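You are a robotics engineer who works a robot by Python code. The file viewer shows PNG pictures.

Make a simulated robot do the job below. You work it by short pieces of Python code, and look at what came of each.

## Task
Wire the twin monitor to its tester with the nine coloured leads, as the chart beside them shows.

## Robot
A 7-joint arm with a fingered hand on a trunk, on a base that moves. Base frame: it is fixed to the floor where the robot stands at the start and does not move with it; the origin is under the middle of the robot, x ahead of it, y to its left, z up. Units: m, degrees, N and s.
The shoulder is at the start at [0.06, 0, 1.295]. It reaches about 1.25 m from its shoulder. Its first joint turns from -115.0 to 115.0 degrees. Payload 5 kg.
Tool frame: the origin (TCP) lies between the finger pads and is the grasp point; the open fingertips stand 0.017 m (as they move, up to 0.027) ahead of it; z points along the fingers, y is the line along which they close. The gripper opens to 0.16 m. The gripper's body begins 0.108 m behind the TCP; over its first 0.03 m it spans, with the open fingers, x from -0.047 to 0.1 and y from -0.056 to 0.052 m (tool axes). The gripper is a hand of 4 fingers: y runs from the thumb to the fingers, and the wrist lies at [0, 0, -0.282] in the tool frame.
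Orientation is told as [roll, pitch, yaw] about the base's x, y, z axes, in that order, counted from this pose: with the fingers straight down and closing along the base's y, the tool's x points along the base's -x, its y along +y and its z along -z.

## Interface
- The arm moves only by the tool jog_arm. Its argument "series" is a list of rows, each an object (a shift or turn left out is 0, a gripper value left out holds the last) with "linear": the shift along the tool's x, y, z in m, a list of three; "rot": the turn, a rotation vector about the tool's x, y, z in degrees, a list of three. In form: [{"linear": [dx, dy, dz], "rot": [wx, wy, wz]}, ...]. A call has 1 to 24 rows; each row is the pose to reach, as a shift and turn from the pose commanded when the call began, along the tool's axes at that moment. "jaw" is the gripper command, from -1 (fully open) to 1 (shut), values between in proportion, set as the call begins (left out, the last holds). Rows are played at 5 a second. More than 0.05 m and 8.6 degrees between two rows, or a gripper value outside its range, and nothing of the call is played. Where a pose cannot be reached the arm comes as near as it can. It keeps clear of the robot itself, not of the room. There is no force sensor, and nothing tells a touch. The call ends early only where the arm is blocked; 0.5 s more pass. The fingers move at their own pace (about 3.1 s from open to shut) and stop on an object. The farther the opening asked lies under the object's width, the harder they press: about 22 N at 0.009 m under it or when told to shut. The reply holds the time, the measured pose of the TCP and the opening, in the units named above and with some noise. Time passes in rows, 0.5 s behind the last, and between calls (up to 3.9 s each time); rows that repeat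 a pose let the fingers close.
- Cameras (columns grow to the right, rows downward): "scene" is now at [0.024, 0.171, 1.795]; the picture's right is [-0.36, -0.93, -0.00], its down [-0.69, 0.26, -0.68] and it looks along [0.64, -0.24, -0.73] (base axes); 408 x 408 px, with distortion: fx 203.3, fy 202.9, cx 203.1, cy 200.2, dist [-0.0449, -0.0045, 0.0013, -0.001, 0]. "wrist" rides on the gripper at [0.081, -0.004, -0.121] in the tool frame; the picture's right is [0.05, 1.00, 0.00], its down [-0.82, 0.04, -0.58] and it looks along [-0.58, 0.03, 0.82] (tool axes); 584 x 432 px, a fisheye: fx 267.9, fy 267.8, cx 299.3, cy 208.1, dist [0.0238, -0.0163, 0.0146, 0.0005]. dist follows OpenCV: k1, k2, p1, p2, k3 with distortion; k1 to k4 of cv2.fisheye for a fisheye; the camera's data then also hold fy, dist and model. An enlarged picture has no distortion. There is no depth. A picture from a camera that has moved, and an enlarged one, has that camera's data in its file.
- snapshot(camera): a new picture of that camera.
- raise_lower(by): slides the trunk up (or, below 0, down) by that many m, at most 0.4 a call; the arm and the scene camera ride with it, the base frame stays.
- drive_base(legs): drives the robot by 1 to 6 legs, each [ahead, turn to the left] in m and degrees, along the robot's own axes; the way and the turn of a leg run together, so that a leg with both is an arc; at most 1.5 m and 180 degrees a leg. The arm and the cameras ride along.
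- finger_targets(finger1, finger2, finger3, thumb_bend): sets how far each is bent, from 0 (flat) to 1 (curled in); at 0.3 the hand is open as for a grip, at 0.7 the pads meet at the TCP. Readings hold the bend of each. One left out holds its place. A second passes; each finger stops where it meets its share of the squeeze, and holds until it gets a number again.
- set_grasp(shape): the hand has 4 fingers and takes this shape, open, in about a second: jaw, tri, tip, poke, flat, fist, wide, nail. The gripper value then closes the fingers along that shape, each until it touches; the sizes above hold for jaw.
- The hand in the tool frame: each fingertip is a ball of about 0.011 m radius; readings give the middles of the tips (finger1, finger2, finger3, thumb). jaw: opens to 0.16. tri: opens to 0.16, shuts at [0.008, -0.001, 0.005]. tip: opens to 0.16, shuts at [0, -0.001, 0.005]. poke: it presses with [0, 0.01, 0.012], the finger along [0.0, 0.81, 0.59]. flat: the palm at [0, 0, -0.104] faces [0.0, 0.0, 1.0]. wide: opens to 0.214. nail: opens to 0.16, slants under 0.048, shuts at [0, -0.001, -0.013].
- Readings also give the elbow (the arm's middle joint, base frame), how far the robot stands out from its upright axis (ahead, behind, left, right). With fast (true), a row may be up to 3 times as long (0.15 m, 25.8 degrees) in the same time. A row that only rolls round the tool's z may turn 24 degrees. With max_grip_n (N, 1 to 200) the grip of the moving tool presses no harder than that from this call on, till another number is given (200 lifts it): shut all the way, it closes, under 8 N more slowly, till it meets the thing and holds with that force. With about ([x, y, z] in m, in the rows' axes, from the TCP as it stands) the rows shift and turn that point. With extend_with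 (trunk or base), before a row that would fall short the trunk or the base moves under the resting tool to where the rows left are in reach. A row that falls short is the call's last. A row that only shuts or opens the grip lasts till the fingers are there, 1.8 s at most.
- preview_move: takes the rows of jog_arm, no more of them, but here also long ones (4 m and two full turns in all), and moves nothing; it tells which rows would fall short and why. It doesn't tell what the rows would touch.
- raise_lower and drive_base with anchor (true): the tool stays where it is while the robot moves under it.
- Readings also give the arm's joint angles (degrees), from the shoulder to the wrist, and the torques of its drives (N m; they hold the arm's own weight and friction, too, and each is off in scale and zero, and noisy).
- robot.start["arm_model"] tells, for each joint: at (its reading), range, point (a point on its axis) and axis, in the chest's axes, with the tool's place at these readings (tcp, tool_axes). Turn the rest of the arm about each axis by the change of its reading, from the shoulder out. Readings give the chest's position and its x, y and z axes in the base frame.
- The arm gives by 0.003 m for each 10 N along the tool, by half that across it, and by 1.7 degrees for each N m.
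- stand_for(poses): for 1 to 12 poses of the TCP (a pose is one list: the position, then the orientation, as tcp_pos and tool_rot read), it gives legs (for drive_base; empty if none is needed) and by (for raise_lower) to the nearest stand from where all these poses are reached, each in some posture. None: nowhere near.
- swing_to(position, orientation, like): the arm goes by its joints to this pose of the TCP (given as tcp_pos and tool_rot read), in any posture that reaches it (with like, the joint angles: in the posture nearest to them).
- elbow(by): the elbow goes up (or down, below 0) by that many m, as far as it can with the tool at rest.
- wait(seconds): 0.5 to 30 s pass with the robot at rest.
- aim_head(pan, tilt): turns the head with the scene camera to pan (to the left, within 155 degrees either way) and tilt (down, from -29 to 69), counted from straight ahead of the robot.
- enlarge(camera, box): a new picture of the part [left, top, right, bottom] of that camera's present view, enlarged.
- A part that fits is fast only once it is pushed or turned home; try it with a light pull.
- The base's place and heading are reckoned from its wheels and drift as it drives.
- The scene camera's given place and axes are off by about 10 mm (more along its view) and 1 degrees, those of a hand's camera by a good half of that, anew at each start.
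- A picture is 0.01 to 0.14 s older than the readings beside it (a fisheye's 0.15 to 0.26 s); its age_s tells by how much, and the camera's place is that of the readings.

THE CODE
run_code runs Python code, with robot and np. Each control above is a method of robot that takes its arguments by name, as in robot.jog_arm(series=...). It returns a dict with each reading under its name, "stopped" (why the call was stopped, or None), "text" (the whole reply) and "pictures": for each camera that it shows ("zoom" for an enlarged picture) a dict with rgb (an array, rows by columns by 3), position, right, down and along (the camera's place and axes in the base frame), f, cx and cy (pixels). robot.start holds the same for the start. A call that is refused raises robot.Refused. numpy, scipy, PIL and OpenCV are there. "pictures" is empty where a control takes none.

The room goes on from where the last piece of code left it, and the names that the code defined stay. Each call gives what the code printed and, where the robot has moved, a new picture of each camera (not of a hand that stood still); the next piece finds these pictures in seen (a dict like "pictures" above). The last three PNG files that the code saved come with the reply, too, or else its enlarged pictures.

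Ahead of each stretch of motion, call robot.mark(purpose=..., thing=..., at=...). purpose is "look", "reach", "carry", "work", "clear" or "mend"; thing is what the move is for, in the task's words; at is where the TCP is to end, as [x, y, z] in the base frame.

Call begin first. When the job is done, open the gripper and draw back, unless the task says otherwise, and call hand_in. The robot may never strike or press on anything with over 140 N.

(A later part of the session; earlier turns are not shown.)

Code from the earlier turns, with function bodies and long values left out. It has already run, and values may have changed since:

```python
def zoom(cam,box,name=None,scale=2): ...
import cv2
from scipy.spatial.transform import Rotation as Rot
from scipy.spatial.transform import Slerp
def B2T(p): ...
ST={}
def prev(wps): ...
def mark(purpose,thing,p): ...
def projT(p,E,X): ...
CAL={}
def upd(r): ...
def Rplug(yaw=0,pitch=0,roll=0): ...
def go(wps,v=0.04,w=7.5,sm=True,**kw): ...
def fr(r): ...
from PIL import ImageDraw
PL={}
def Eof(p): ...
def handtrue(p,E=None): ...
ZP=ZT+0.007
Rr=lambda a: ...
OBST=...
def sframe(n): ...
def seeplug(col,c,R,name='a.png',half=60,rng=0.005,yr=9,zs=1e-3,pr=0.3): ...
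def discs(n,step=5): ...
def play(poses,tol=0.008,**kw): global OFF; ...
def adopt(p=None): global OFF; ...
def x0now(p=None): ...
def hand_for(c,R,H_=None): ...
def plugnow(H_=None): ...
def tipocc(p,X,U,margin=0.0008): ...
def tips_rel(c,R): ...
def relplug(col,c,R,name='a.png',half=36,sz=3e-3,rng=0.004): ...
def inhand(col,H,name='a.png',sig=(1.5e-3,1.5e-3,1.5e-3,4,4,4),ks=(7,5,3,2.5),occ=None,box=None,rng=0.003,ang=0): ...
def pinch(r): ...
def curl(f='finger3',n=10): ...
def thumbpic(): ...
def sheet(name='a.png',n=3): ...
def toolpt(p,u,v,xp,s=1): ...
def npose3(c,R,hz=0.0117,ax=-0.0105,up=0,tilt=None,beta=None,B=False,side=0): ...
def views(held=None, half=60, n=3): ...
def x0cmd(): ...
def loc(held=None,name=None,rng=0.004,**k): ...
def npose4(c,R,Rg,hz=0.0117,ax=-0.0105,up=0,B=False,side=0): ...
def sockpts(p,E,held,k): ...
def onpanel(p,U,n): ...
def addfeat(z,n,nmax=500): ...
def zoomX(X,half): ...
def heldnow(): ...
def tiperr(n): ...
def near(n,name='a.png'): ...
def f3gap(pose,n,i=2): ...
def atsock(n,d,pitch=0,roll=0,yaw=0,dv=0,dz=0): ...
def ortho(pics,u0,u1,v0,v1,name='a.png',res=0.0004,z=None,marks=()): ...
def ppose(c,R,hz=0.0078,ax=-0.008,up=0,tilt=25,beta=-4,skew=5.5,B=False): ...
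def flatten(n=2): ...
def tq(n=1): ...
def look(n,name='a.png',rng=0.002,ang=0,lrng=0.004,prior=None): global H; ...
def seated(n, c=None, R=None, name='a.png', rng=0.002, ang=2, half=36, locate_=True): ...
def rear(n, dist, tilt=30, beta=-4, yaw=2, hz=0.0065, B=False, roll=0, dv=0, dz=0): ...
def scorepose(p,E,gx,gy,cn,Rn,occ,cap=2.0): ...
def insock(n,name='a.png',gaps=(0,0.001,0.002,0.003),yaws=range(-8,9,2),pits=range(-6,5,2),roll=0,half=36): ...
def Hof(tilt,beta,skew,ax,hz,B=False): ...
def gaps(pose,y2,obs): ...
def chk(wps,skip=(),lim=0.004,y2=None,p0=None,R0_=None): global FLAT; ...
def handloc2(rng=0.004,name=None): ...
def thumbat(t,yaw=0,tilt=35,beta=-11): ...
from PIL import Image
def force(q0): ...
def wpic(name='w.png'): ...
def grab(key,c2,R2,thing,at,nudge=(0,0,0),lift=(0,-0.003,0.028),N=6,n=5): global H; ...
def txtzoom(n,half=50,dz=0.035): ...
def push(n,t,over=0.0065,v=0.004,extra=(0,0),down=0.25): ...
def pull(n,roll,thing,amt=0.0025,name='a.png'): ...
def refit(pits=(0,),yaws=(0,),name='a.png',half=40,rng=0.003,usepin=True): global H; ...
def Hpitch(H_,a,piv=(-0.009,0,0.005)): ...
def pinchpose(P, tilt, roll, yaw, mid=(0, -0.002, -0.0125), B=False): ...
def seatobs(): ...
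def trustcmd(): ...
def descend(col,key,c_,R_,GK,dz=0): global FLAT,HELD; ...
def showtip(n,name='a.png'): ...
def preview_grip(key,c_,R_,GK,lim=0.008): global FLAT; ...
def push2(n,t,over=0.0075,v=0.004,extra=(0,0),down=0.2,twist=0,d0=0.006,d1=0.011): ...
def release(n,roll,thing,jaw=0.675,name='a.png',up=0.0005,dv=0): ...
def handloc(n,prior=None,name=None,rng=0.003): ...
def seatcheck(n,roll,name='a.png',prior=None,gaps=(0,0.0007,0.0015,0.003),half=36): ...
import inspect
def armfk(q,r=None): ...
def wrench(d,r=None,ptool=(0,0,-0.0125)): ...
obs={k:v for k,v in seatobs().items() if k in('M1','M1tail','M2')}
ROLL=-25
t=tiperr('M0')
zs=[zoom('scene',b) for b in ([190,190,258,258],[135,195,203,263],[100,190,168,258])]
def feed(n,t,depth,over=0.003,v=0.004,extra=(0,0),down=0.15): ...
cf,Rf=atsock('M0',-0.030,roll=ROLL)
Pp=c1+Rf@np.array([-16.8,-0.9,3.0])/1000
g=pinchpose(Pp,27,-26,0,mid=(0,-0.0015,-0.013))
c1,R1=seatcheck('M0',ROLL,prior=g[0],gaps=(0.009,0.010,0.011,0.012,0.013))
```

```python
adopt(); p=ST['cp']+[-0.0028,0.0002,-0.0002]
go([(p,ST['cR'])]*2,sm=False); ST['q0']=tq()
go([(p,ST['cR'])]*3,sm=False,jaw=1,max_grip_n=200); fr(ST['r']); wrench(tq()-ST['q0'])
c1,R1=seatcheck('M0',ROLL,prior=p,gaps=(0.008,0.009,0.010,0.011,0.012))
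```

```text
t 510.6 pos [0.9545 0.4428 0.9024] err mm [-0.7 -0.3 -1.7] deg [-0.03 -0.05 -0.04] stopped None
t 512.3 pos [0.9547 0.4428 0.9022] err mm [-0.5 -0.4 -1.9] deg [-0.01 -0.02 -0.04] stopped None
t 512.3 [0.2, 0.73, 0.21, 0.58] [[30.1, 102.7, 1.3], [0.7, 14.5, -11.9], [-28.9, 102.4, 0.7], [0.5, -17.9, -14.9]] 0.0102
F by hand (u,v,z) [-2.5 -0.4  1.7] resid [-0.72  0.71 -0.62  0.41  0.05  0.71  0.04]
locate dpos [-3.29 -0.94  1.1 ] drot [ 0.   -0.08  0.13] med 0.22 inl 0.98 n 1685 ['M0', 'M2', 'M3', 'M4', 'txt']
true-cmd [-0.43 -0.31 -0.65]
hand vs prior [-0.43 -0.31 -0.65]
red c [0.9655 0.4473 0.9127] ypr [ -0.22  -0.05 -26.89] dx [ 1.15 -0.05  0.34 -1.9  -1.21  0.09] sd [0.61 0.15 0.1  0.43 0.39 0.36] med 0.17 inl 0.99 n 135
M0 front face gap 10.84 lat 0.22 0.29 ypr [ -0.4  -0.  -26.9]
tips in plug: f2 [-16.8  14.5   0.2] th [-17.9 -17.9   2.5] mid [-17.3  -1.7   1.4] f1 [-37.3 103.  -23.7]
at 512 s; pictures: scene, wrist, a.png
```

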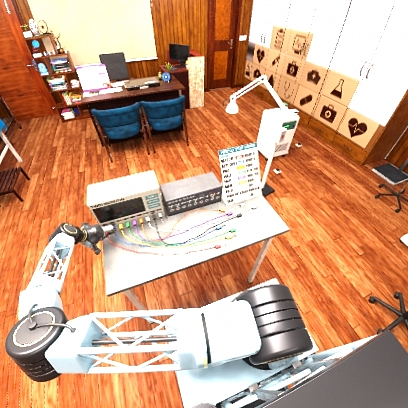

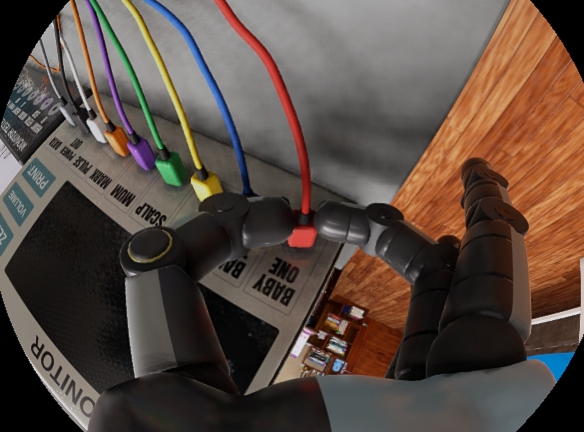

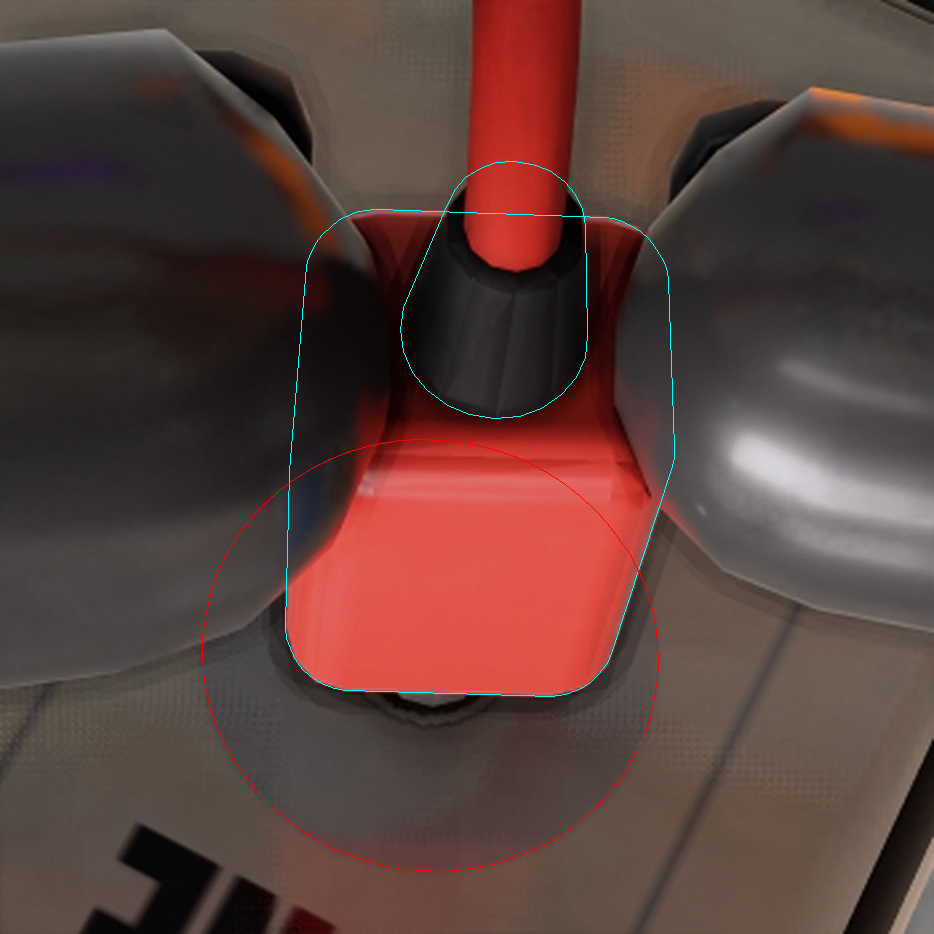

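```python
hp0=handtrue(ST['pic'])[0]; ST['q0']=tq()
mark('work','red lead, press home in the monitor',hp0+[0.0105,0,0])
p=ST['cp']+[0.0195,0,-0.0005]
go([(p,ST['cR'],0.004),(p,ST['cR']),(p,ST['cR'])],sm=False,tol=0.018); fr(ST['r']); wrench(tq()-ST['q0'])
c1,R1=seatcheck('M0',ROLL,prior=hp0+[0.0105,0,0],gaps=(0,0.0007,0.0015,0.003,0.005))
```

```text
t 513.8 pos [0.9668 0.4419 0.9021] err mm [-7.9 -1.3 -1.5] deg [-0.12 -0.11  0.02] stopped None
t 513.8 [0.27, 0.73, 0.27, 0.58] [[30.0, 95.2, 5.1], [0.7, 14.5, -11.9], [-30.3, 95.1, 4.6], [0.5, -17.9, -14.9]] 0.0106
F by hand (u,v,z) [22.4  4.3  2.1] resid [ 0.46 -0.67  0.61  0.04  0.29 -0.05 -0.06]
locate dpos [-3.34  0.44  1.4 ] drot [-0.03 -0.02  0.08] med 0.26 inl 0.96 n 1011 ['M0', 'M2', 'M3', 'txt']
true-cmd [-7.96  0.03 -0.04]
hand vs prior [1.47 0.34 0.1 ]
red c [0.9763 0.4475 0.9126] ypr [ -0.78  -0.34 -27.85] dx [-0.02 -0.11  0.33 -2.85 -0.33 -0.1 ] sd [0.63 0.14 0.12 0.43 0.41 0.42] med 0.13 inl 0.98 n 131
M0 front face gap 0.02 lat 0.29 0.26 ypr [ -0.9  -0.3 -27.9]
tips in plug: f2 [-15.8  14.4   0.6] th [-16.6 -18.1   2.5] mid [-16.2  -1.9   1.6] f1 [-35.3  95.6 -25.6]
at 514 s; pictures: scene, wrist, a.png
```

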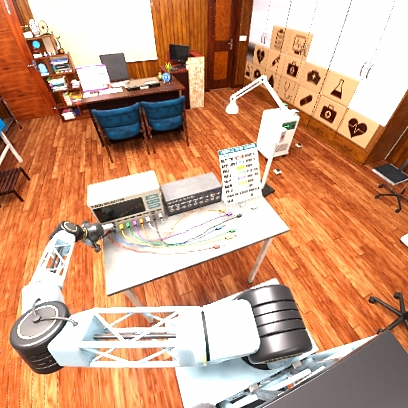

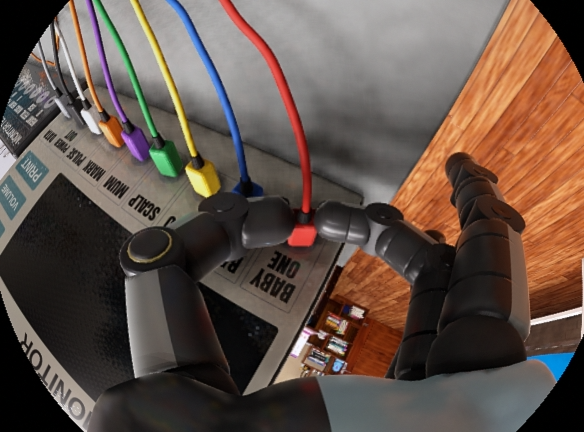

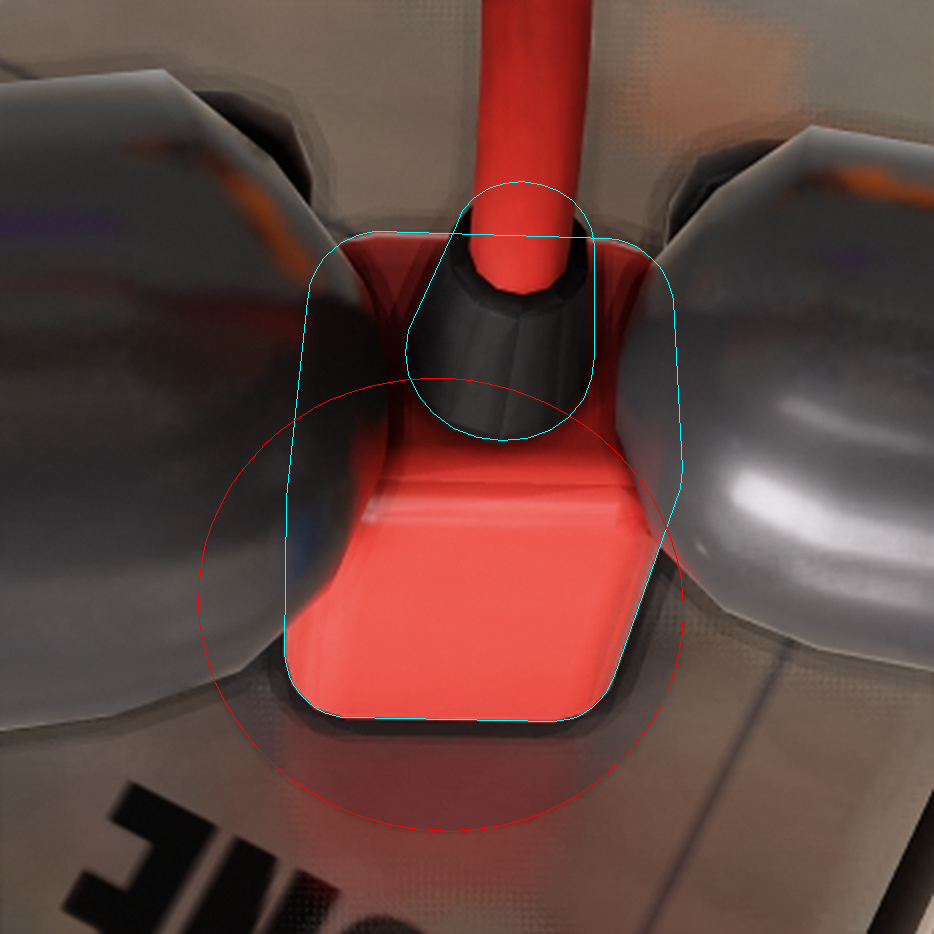

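```python
c1,R1=pull('M0',-27,'red lead',amt=0.003); wrench(tq()-ST['q0'])
c1,R1=release('M0',-27,'red lead',jaw=0.78,up=0.001,dv=0.0005)
```

```text
t 515.0 pos [0.9648 0.4431 0.9027] err mm [ 1.1 -0.1 -0.9] deg [-0.06 -0.06 -0.02] stopped None
dtorque [ 0.51 -1.63  1.08 -1.86  0.08 -0.84  0.08] F ~ 2.8 / 3.2 N
locate dpos [-3.   -1.22  0.78] drot [-0.03 -0.01  0.05] med 0.30 inl 0.96 n 1011 ['M0', 'M2', 'M3', 'txt']
true-cmd [ 1.32 -0.55 -0.08]
hand vs prior [-1.68 -0.57 -0.06]
red c [0.9763 0.447  0.9125] ypr [  0.09  -0.41 -27.73] dx [-0.   -0.2   0.15 -0.73 -0.33 -0.26] sd [0.6  0.13 0.12 0.43 0.39 0.39] med 0.15 inl 0.99 n 134
M0 front face gap 0.00 lat -0.09 0.11 ypr [ -0.1  -0.4 -27.7]
tips in plug: f2 [-17.3  14.5   0.9] th [-18.4 -17.9   2.8] mid [-17.9  -1.7   1.8] f1 [-35.9  96.  -25.3]
F by hand (u,v,z) [ 1.   1.6 -0.4] resid [ 1.21 -1.17  1.07 -0.75 -0.17 -1.23  0.08]
t 516.1 pos [0.9635 0.4442 0.9045] err mm [-1.1  0.5 -0.1] deg [ 0.04 -0.08 -0.01] stopped None
t 516.1 [0.27, 0.72, 0.27, 0.56] [[30.0, 95.2, 5.1], [-0.4, 18.5, -12.3], [-30.3, 95.1, 4.6], [0.4, -21.7, -14.8]] 0.0171
locate dpos [-3.16 -0.68 -0.13] drot [-0.07 -0.01  0.1 ] med 0.26 inl 0.96 n 1013 ['M0', 'M2', 'M3', 'txt']
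true-cmd [-0.96  0.7  -0.19]
hand vs prior [-1.49  1.75  0.89]
red c [0.9761 0.4473 0.9127] ypr [ -0.35  -0.08 -27.82] dx [ 0.42 -0.09  0.29 -0.82 -1.18 -0.07] sd [0.43 0.06 0.08 0.3  0.29 0.15] med 0.29 inl 0.91 n 243
M0 front face gap 0.28 lat 0.18 0.27 ypr [ -0.5  -0.1 -27.8]
tips in plug: f2 [-17.8  19.3   2.9] th [-19.5 -20.9   3.6] mid [-18.6  -0.8   3.3] f1 [-37.4  96.7 -24.1]
at 516 s; pictures: scene, wrist, a.png
```

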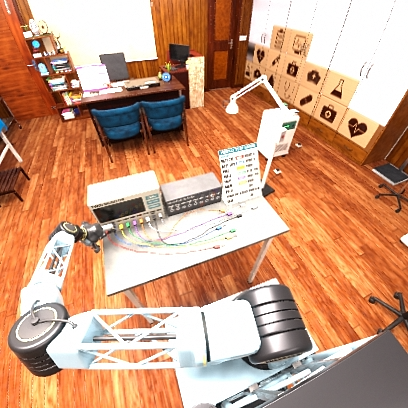

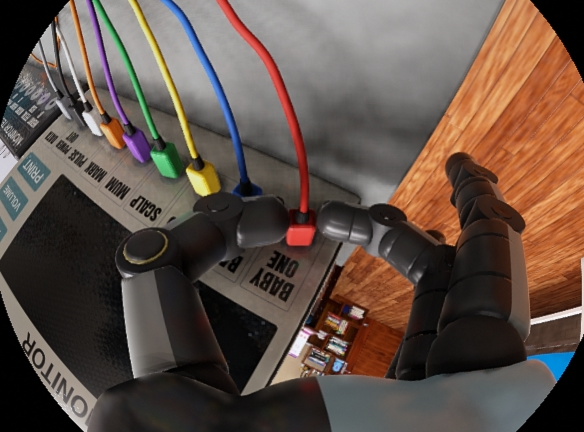

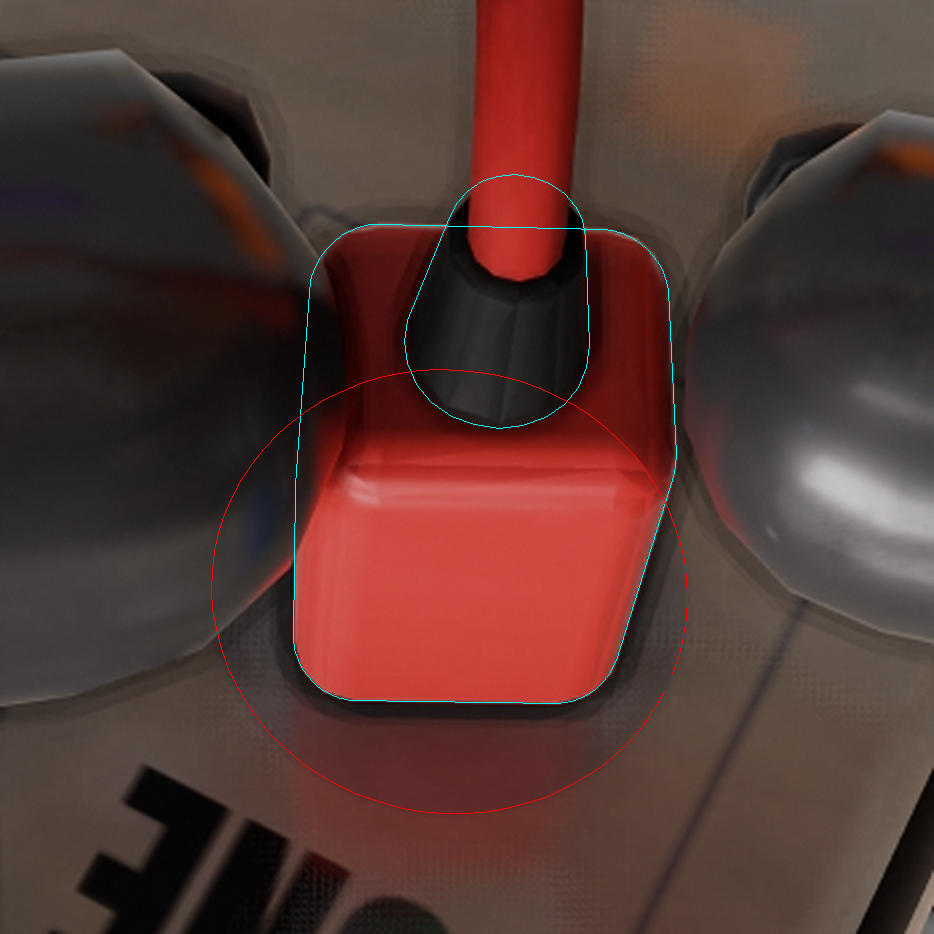

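```python
HELD=None
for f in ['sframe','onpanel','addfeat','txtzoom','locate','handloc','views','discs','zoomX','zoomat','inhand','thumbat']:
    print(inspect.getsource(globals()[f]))
for n in ('M8','T0','T4','T8'): print(n,sframe(n)[0],Rot.from_matrix(sframe(n)[1]).as_euler('ZYX',degrees=True))
print(OBST)
def panelpic(pics,v0,v1,z0,z1,name,res=0.0004,u=0.991):
    zs_=np.arange(z1,z0,-res); vs=np.arange(v1,v0,-res); V,ZZ=np.meshgrid(vs,zs_); X=np.c_[np.full(V.size,u),V.ravel(),ZZ.ravel()]
    out=np.zeros(V.shape+(3,),'uint8')
    for p in pics:
        E=CAL['Es'] if p['position'][2]>1.6 else Eof(p); uv=projT(p,E,X).astype('f4'); Hh,W_=p['rgb'].shape[:2]
        ok=(uv[:,0]>0)&(uv[:,0]<W_-1)&(uv[:,1]>0)&(uv[:,1]<Hh-1)
        im=cv2.remap(p['rgb'],uv[:,0].reshape(V.shape),uv[:,1].reshape(V.shape),cv2.INTER_CUBIC); m=ok.reshape(V.shape); out[m]=im[m]
    im=Image.fromarray(out); d=ImageDraw.Draw(im)
    for zz in np.arange(np.ceil(z0/0.02)*0.02,z1,0.02): d.text((2,(z1-zz)/res-5),'%.2f -'%zz,fill='magenta')
    for v in np.arange(np.ceil(v0/0.05)*0.05,v1,0.05): d.text(((v1-v)/res-2,2),'| %.2f'%v,fill='magenta')
    im.save(name)
zs=[zoom('scene',b) for b in ([165,165,233,233],[120,165,188,233])]
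panelpic(zs,-0.27,0.28,0.85,1.12,'a.png')
zs=[zoom('scene',b) for b in ([190,190,258,258],[135,195,203,263],[100,190,168,258])]
ortho(zs,0.64,1.01,-0.45,0.25,'b.png',res=0.0005,z=ZP+0.003)
```

```text
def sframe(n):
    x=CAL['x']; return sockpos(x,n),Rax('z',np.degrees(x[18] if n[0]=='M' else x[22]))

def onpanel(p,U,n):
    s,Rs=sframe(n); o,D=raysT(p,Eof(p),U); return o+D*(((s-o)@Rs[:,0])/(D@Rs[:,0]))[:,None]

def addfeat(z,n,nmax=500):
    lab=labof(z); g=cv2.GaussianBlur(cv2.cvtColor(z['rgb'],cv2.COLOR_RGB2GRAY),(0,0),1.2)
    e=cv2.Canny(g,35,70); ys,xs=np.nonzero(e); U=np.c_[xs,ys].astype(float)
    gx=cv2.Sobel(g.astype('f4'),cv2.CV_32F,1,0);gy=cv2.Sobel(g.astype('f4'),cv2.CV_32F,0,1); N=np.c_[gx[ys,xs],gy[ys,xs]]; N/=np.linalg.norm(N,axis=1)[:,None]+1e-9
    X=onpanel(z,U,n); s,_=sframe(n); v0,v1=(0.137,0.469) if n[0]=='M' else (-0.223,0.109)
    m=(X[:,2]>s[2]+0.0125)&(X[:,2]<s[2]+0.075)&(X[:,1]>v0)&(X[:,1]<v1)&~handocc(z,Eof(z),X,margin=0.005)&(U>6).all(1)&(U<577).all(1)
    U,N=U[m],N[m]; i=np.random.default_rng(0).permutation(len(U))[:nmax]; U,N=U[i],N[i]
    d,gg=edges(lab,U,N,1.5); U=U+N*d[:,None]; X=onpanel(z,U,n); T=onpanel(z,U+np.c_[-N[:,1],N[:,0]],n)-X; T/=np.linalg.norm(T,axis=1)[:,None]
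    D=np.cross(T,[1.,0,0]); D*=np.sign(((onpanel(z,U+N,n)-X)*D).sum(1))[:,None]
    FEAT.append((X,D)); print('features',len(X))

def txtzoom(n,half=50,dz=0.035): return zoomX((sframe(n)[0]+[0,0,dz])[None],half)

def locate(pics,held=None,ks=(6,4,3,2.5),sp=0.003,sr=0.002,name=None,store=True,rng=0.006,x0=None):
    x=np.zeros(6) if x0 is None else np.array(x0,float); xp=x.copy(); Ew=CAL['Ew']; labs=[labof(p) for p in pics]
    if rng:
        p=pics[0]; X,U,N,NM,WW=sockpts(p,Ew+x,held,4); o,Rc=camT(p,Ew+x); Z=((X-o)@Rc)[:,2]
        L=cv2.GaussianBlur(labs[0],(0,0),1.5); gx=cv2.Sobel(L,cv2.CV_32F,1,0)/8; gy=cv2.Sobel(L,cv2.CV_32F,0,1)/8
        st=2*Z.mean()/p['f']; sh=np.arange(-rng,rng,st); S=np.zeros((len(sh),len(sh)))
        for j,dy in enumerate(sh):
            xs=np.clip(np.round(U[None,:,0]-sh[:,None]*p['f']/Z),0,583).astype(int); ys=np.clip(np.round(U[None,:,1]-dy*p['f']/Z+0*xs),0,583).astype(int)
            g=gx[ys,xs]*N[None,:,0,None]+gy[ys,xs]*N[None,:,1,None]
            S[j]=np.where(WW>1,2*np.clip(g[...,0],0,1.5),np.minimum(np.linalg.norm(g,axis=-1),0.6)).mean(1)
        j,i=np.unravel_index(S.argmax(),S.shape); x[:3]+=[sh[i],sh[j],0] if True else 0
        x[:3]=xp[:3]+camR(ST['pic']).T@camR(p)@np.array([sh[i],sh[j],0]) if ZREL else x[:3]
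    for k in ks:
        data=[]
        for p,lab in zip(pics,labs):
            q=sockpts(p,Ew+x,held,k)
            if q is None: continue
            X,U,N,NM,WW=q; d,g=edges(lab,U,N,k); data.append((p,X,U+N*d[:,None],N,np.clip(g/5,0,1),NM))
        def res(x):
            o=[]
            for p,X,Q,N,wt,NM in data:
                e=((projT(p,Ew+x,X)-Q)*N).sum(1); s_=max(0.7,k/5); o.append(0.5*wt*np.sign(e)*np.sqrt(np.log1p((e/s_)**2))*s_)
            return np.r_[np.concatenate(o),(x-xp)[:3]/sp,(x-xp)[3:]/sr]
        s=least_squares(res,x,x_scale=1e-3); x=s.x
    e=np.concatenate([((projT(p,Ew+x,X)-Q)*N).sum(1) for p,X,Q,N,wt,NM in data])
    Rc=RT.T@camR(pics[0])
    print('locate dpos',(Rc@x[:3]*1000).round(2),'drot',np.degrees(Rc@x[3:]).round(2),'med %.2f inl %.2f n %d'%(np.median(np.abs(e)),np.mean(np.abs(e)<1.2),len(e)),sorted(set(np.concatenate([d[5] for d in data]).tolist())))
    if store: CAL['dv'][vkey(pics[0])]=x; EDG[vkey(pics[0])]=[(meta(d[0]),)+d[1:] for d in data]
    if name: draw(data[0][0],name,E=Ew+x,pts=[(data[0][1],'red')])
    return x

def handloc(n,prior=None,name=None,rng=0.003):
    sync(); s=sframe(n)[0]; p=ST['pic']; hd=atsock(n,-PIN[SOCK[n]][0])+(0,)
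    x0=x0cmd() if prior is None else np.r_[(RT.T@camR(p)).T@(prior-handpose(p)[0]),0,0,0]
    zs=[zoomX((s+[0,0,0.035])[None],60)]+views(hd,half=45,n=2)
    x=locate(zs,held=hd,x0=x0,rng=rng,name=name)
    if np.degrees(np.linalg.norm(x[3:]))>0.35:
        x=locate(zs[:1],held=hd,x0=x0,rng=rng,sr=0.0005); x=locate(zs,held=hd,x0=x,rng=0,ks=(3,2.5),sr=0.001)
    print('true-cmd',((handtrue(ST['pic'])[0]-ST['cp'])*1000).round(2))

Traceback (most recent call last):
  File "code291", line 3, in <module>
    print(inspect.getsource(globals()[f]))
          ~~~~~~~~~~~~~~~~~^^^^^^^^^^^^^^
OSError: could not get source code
at 516 s; pictures: none, as the robot has not moved
```

```python
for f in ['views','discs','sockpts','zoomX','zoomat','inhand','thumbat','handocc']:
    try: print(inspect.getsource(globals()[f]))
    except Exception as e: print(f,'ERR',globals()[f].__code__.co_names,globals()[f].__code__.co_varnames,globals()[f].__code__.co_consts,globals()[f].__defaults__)
for n in ('M8','T0','T4','T8'): print(n,sframe(n)[0],Rot.from_matrix(sframe(n)[1]).as_euler('ZYX',degrees=True))
print(OBST)
def panelpic(pics,v0,v1,z0,z1,name,res=0.0004,u=0.991):
    zs_=np.arange(z1,z0,-res); vs=np.arange(v1,v0,-res); V,ZZ=np.meshgrid(vs,zs_); X=np.c_[np.full(V.size,u),V.ravel(),ZZ.ravel()]
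    out=np.zeros(V.shape+(3,),'uint8')
    for p in pics:
        E=CAL['Es'] if p['position'][2]>1.6 else Eof(p); uv=projT(p,E,X).astype('f4'); Hh,W_=p['rgb'].shape[:2]
        ok=(uv[:,0]>0)&(uv[:,0]<W_-1)&(uv[:,1]>0)&(uv[:,1]<Hh-1)
        im=cv2.remap(p['rgb'],uv[:,0].reshape(V.shape),uv[:,1].reshape(V.shape),cv2.INTER_CUBIC); m=ok.reshape(V.shape); out[m]=im[m]
    im=Image.fromarray(out); d=ImageDraw.Draw(im)
    for zz in np.arange(np.ceil(z0/0.02)*0.02,z1,0.02): d.text((2,(z1-zz)/res-5),'%.2f -'%zz,fill='magenta')
    for v in np.arange(np.ceil(v0/0.05)*0.05,v1,0.05): d.text(((v1-v)/res-2,2),'| %.2f'%v,fill='magenta')
    im.save(name)
zs=[zoom('scene',b) for b in ([165,165,233,233],[120,165,188,233])]
panelpic(zs,-0.27,0.28,0.85,1.12,'a.png')
zs=[zoom('scene',b) for b in ([190,190,258,258],[135,195,203,263],[100,190,168,258])]
ortho(zs,0.64,1.01,-0.45,0.25,'b.png',res=0.0005,z=ZP+0.003)
```

```text
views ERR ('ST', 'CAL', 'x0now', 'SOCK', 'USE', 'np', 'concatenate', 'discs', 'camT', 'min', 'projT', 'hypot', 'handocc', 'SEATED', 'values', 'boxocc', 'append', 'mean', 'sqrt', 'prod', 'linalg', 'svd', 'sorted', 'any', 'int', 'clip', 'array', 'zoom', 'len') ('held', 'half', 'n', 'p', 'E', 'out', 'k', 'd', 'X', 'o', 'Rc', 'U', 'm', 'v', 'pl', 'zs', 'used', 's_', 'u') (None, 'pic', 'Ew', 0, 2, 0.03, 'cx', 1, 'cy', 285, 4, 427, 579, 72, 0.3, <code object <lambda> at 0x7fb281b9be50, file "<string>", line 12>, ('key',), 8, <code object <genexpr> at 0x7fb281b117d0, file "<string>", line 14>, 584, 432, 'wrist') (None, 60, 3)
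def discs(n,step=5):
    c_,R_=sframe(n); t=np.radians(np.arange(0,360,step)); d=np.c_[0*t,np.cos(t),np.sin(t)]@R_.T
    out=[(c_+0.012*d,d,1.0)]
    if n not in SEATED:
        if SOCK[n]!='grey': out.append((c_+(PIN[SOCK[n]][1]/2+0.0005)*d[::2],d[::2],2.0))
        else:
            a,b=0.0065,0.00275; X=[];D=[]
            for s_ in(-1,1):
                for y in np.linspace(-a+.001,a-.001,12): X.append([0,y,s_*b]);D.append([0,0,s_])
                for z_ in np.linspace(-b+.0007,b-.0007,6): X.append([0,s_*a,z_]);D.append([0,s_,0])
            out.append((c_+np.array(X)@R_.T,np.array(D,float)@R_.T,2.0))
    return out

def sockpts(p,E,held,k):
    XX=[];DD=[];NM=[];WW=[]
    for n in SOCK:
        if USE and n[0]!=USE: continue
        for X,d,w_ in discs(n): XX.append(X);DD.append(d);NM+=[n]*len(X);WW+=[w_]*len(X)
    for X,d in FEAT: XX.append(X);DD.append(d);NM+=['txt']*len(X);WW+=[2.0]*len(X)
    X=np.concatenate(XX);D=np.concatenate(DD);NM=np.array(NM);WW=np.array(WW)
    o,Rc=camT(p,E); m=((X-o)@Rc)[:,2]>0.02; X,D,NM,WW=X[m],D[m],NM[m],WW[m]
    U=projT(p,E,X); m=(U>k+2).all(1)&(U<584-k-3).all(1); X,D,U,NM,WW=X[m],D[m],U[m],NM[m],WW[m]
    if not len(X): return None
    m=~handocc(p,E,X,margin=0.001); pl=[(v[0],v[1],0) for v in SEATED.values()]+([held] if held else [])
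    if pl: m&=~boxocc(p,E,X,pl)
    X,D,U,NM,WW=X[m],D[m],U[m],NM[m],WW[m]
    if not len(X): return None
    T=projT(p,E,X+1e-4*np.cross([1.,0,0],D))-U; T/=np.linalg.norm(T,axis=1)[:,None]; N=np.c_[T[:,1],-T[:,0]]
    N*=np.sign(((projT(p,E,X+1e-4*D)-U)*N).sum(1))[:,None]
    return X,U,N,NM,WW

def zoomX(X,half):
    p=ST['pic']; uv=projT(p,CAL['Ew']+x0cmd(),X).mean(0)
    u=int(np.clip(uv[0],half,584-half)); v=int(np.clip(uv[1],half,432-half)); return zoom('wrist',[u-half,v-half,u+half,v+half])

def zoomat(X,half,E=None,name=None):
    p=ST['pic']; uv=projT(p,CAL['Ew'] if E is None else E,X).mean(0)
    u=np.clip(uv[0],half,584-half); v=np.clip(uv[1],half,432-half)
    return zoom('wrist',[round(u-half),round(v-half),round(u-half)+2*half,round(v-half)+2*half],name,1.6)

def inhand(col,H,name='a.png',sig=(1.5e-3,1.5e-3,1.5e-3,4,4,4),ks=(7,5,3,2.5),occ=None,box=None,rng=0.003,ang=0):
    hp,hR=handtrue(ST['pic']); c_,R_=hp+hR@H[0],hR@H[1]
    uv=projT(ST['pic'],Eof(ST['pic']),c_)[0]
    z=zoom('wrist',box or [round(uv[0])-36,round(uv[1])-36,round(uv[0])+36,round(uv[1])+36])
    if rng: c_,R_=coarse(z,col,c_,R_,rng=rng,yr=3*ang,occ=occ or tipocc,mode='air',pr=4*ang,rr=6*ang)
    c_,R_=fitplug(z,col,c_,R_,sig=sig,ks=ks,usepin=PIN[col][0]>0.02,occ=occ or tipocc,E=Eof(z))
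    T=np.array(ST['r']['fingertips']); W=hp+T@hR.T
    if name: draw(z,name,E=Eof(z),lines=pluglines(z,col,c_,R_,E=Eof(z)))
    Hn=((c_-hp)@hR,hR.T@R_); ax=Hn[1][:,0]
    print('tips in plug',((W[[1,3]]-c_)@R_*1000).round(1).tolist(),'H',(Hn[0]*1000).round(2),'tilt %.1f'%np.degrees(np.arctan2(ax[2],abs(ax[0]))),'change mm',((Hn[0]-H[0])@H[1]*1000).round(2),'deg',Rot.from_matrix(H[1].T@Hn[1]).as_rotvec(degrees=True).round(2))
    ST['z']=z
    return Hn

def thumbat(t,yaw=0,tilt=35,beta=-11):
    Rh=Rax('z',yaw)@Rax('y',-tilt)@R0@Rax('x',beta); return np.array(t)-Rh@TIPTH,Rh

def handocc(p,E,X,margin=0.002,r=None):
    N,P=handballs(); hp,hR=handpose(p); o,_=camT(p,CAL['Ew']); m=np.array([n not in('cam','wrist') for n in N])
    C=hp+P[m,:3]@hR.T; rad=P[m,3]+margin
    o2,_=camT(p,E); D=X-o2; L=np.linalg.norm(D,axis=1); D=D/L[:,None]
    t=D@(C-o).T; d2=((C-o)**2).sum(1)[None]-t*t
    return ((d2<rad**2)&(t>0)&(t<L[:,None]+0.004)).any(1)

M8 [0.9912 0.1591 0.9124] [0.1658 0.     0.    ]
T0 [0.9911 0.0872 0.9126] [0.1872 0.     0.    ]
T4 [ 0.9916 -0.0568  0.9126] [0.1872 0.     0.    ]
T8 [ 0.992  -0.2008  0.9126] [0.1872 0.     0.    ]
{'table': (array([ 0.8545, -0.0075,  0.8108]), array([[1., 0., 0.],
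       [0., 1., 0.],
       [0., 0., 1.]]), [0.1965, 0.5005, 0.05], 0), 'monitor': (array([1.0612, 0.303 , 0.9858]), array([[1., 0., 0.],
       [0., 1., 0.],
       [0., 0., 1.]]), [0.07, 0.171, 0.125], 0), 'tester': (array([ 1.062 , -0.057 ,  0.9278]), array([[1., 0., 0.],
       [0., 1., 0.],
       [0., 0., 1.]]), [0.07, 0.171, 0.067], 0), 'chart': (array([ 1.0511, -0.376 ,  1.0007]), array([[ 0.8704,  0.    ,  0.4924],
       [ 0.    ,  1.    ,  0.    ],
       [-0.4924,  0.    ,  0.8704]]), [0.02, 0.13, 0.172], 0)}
at 516 s; pictures: a.png, b.png
```

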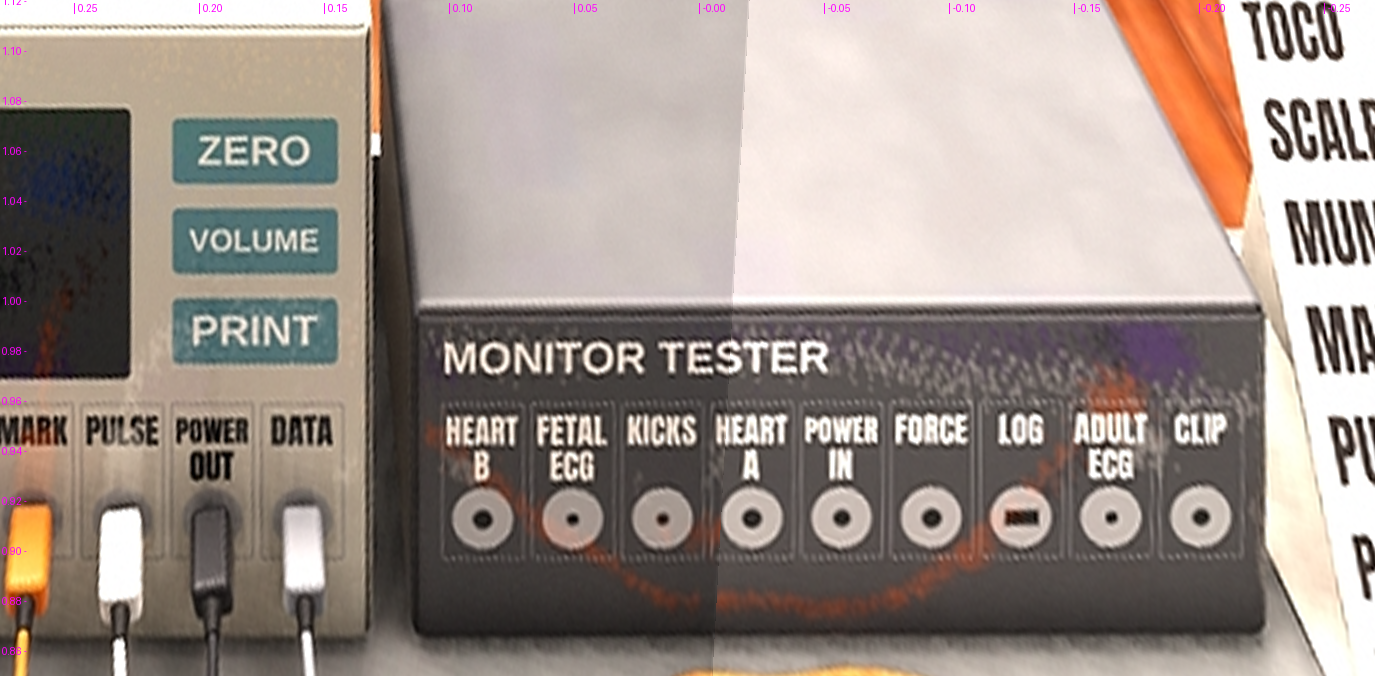

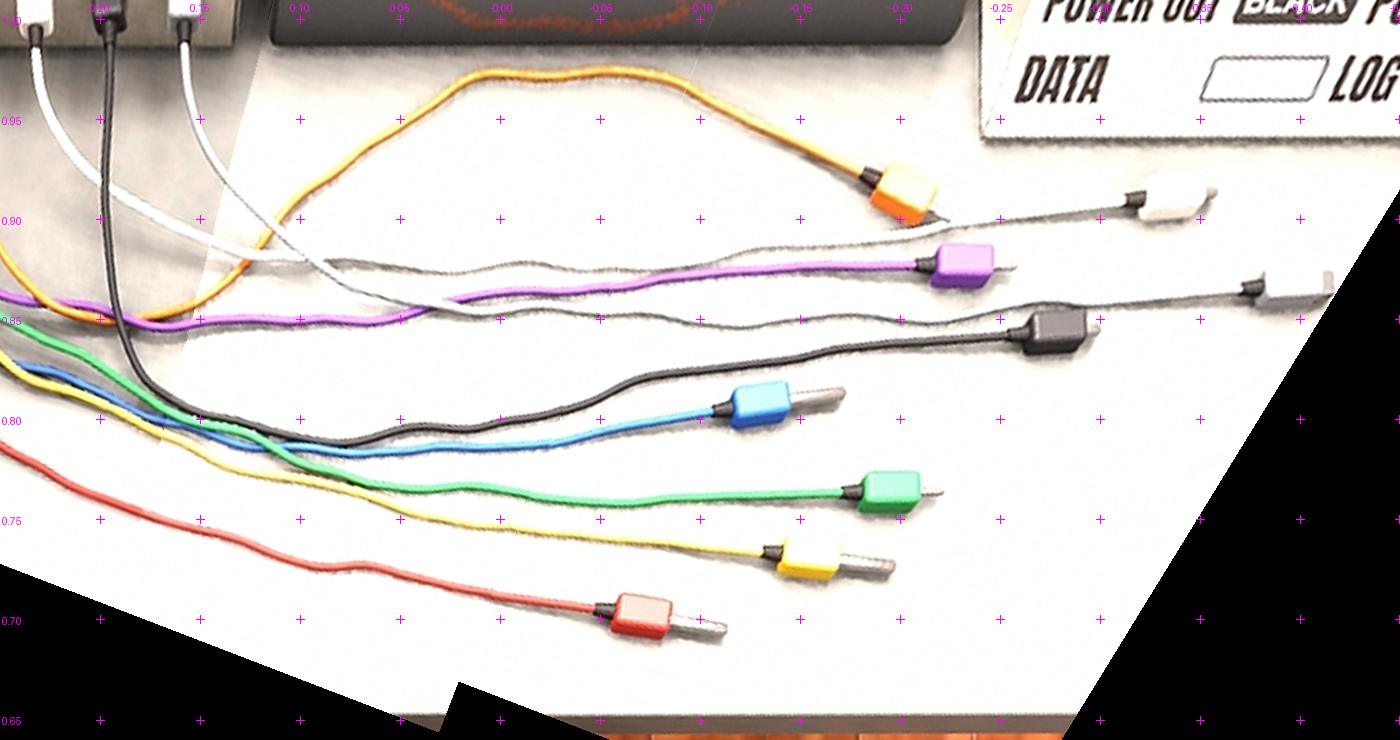

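```python
zoom('scene',[212,142,268,208],'a.png',1.6)
for k,(u,v,y) in dict(blueR=(0.8085,-0.130,-82),greenR=(0.765,-0.195,-90),yellowR=(0.7315,-0.155,-97),redR=(0.7025,-0.0705,-100),orangeR=(0.9125,-0.202,-120),purpleR=(0.8775,-0.232,-90),whiteR=(0.9125,-0.336,-85),greyR=(0.8665,-0.3965,-88),blackR=(0.845,-0.2785,-86)).items():
    PL[k]=(np.array([u,v,ZP]),Rplug(y,0,0))
print(Rot.from_matrix(PL['blueR'][1]).as_euler('ZYX',degrees=True))
adopt()
c,R=PL['blueR']; GK=dict(hz=0.0078,ax=-0.011,tilt=25,beta=-5,skew=0)
preview_grip('blueR',c,R,GK)
hv=ppose(c,R,up=0.03,**GK); p0=ST['cp']; Rc=ST['cR']; sl=Slerp([0,1],Rot.from_matrix([Rc,hv[1]]))
W=[(p0+[-0.008,0.004,0.014],Rc,0.01),(p0+[-0.04,0,0.045],sl(0.04).as_matrix()),(np.array([0.85,0.33,0.975]),sl(0.25).as_matrix()),(np.array([0.81,0.0,0.96]),sl(0.85).as_matrix()),(hv[0]+[0,0.015,0.02],hv[1]),hv,hv,hv]
print(prev(W)); chk(W,y2=0.0215,lim=0.012)
```

```text
[-82.   0.   0.]
{'hz': 0.0078, 'ax': -0.011, 'tilt': 25, 'beta': -5, 'skew': 0} ['table-th.0 1.3']
    table {'th': 1.3, 'f1': 2.6, 'f2': 4.1, 'f3': 28.9, 'cam': 59.2}
every row is in reach
fingertips at the last pose, as now bent (base frame): [[0.877, -0.226, 0.885], [0.799, -0.247, 0.908], [0.876, -0.28, 0.911], [0.759, -0.247, 0.907]]
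near: {'M1-th.0': (9.9, 0), 'M0-f2.0': (5.9, 0), 'M0tail-f2.0': (8.7, 0)} of 117
at 516 s; pictures: scene, wrist, a.png
```

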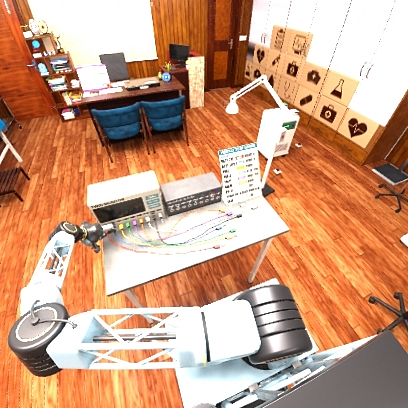

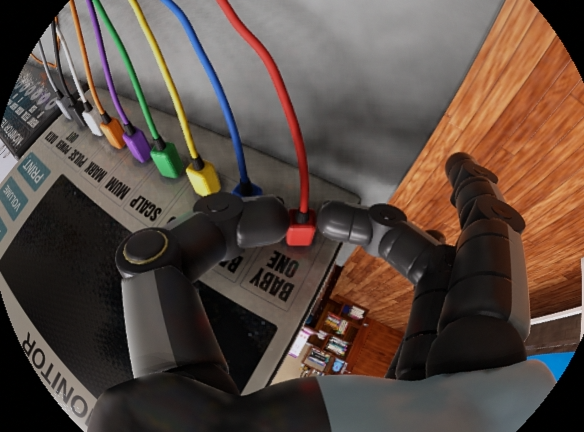

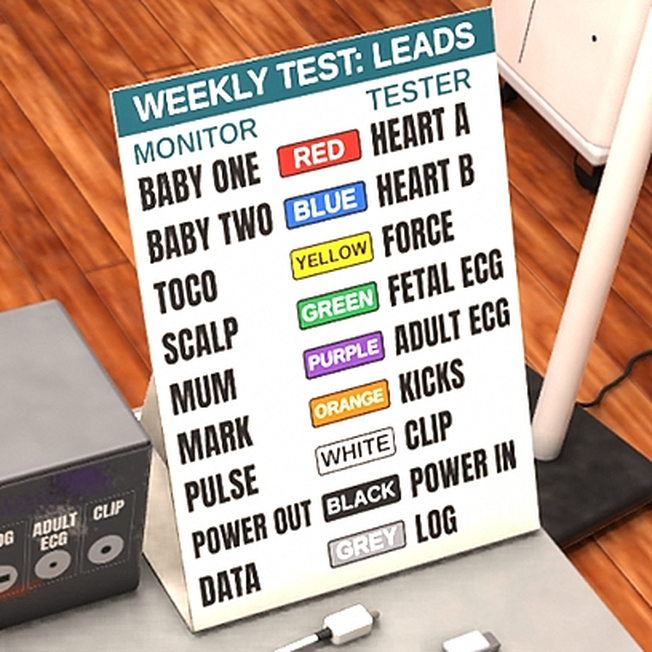

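```python
mark('clear','red lead',W[1][0])
go(W[:1],sm=False,jaw=0.745)
mark('reach','blue lead, tester end',ppose(c,R,**GK)[0])
go(W[1:],v=0.035); fr(ST['r']); flatten(); print(ST['r']['joint angles'])
USE='T'; trustcmd(); c,R=seeplug('blue',c,R,zs=3e-3,half=70)
```

```text
t 517.0 pos [0.9566 0.4465 0.9154] err mm [ 1.  -1.9 -3. ] deg [-0.18 -0.01  0.01] stopped None
t 522.1 pos [ 0.8093 -0.1257  0.8939] err mm [-0.5 -1.7 -0.5] deg [-0.01  0.41  0.01] stopped None
t 522.1 [0.03, 0.7, 0.02, 0.55] [[30.3, 121.9, -11.7], [-0.1, 21.2, -12.6], [-30.1, 123.6, -14.4], [-0.6, -22.1, -14.0]] 0.02
t 522.1 [0.03, 0.7, 0.02, 0.55] [[30.3, 121.9, -11.7], [-0.1, 21.2, -12.6], [-30.1, 123.6, -14.4], [-0.6, -22.1, -14.0]] 0.02
[-48.2, 75.6, -60.3, 123.2, -84.3, -32.2, 96.0]
blue c [ 0.8068 -0.1316  0.8666] ypr [-82.01  -0.05   0.01] dx [ 1.27  0.4  -1.21  0.01 -0.05 -0.01] sd [0.46 0.07 0.34 0.28 0.28 0.22] med 0.20 inl 0.92 n 193
at 522 s; pictures: scene, wrist, a.png
```

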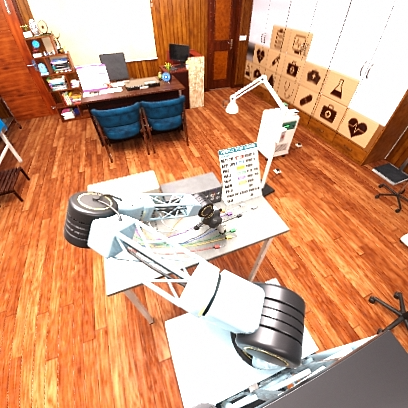

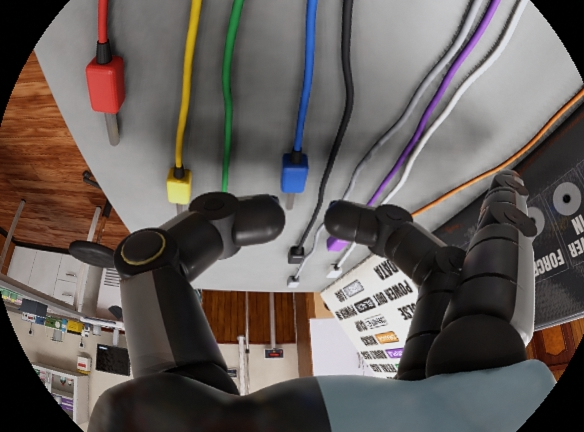

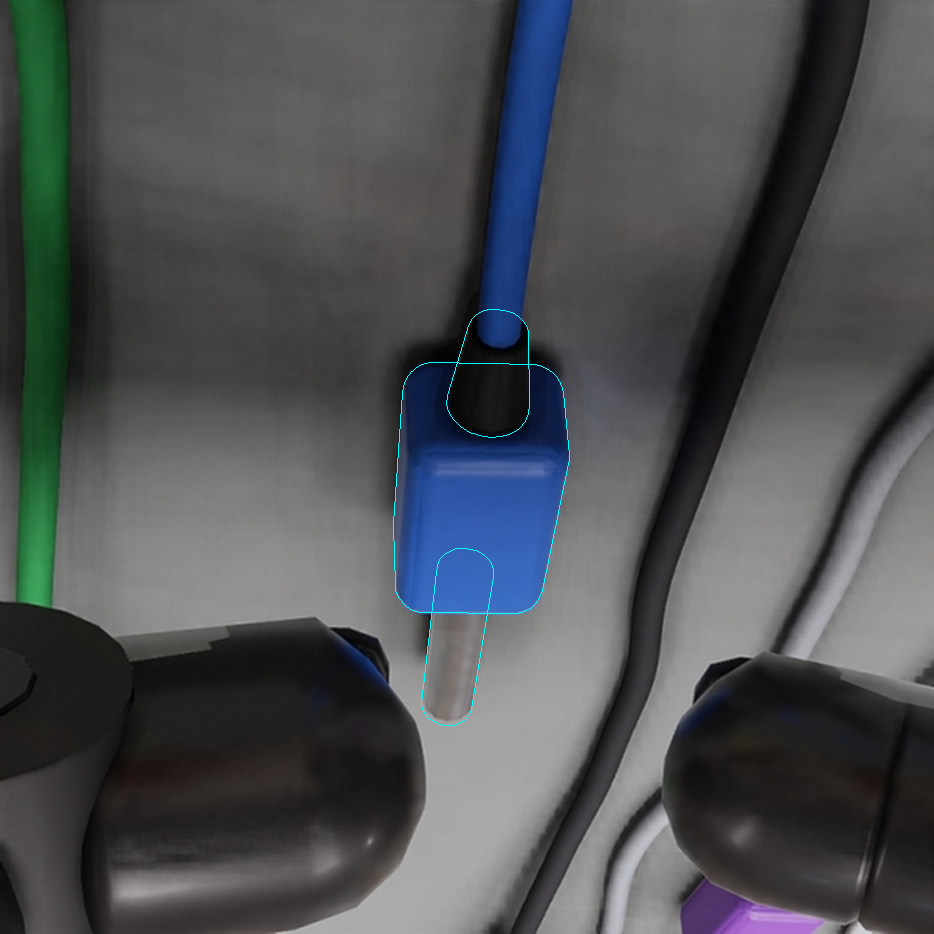

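```python
print(B2T(np.array(ST['r']['elbow'])))
upd(robot.finger_targets(finger1=0.0,finger3=0.0)); fr(ST['r']); trustcmd()
c2,R2,m=descend('blue','blueR',c,R,GK)
```

```text
[0.6193 0.3489 1.3975]
t 523.0 [0.02, 0.7, 0.01, 0.55] [[29.7, 122.2, -13.3], [-0.1, 21.2, -12.6], [-29.8, 124.6, -16.0], [-0.6, -22.1, -14.0]] 0.1333
t 524.1 pos [ 0.8083 -0.1237  0.8633] err mm [0.2 1.9 0.1] deg [-0.12 -0.04  0.1 ] stopped None
blue c [ 0.8097 -0.1312  0.867 ] ypr [-81.82   0.41  -0.13] dx [ 0.22 -0.11 -0.03 -0.14  0.45  0.2 ] sd [0.32 0.06 0.18 0.33 0.29 0.14] med 0.30 inl 0.87 n 258
tips in plug: f2 [-12.4  22.1   9. ] th [-11.  -21.1   7. ] mid [-11.7   0.5   8. ] f1 [-43.2 122.7   5. ]
at 524 s; pictures: scene, wrist, a.png
```

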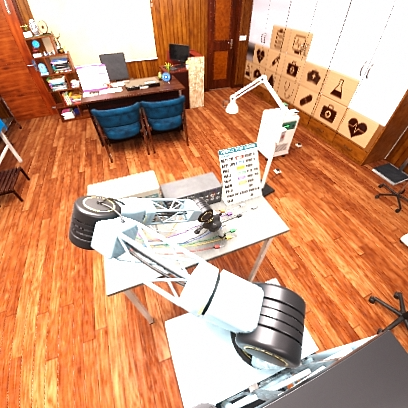

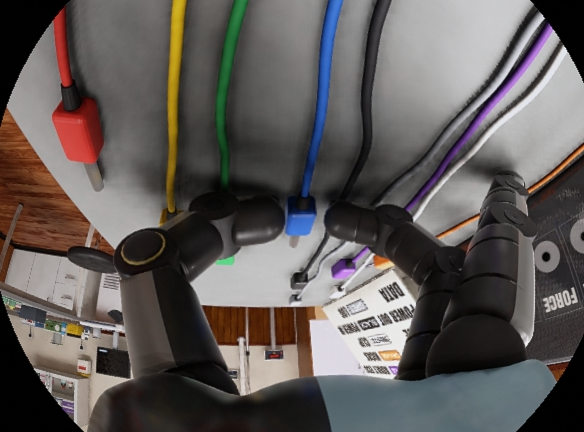

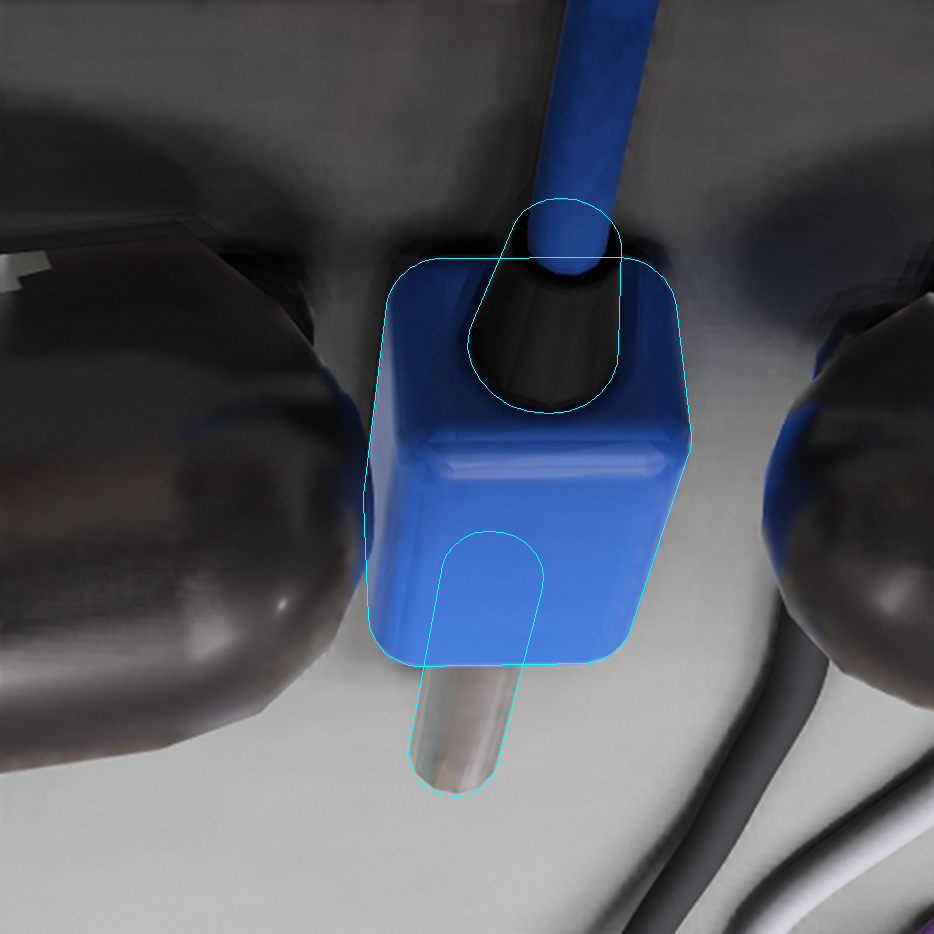

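```python
grab('blueR',c2,R2,'blue lead, tester end',sframe('T0')[0]-[0.03,0,0],nudge=(0.0006,-0.0014,-0.0006),lift=(-0.002,0.003,0.028))
```

```text
t 525.6 pos [ 0.8094 -0.1244  0.864 ] err mm [2.7 2.  1.4] deg [ 0.09 -0.68  0.08] stopped None
t 525.6 [0.08, 0.72, 0.15, 0.57] [[29.9, 115.9, -7.6], [0.1, 15.9, -12.0], [-30.2, 108.7, -3.0], [-0.2, -19.1, -13.9]] 0.0119
t 526.6 pos [ 0.806  -0.1223  0.89  ] err mm [ 1.3  1.1 -0.5] deg [-0.13 -0.12  0.07] stopped None
t 526.6 [0.14, 0.72, 0.24, 0.57] [[30.7, 109.6, -2.2], [0.1, 15.9, -12.0], [-30.4, 98.4, 4.5], [-0.2, -19.1, -13.9]] 0.0119
blue c [ 0.808  -0.129   0.8945] ypr [-81.55   0.29   0.96] dx [-0.23  0.12  0.15  1.01 -0.1   0.3 ] sd [0.57 0.09 0.31 0.41 0.43 0.15] med 0.48 inl 0.75 n 222
tips in plug [[-11.3, 16.3, 6.9], [-10.8, -18.7, 6.5]] H [-7.16 -1.19 -2.06] tilt 25.4 change mm [-0.11 -0.67  0.16] deg [ 1.01 -0.1   0.3 ]
at 527 s; pictures: scene, wrist, a.png
```

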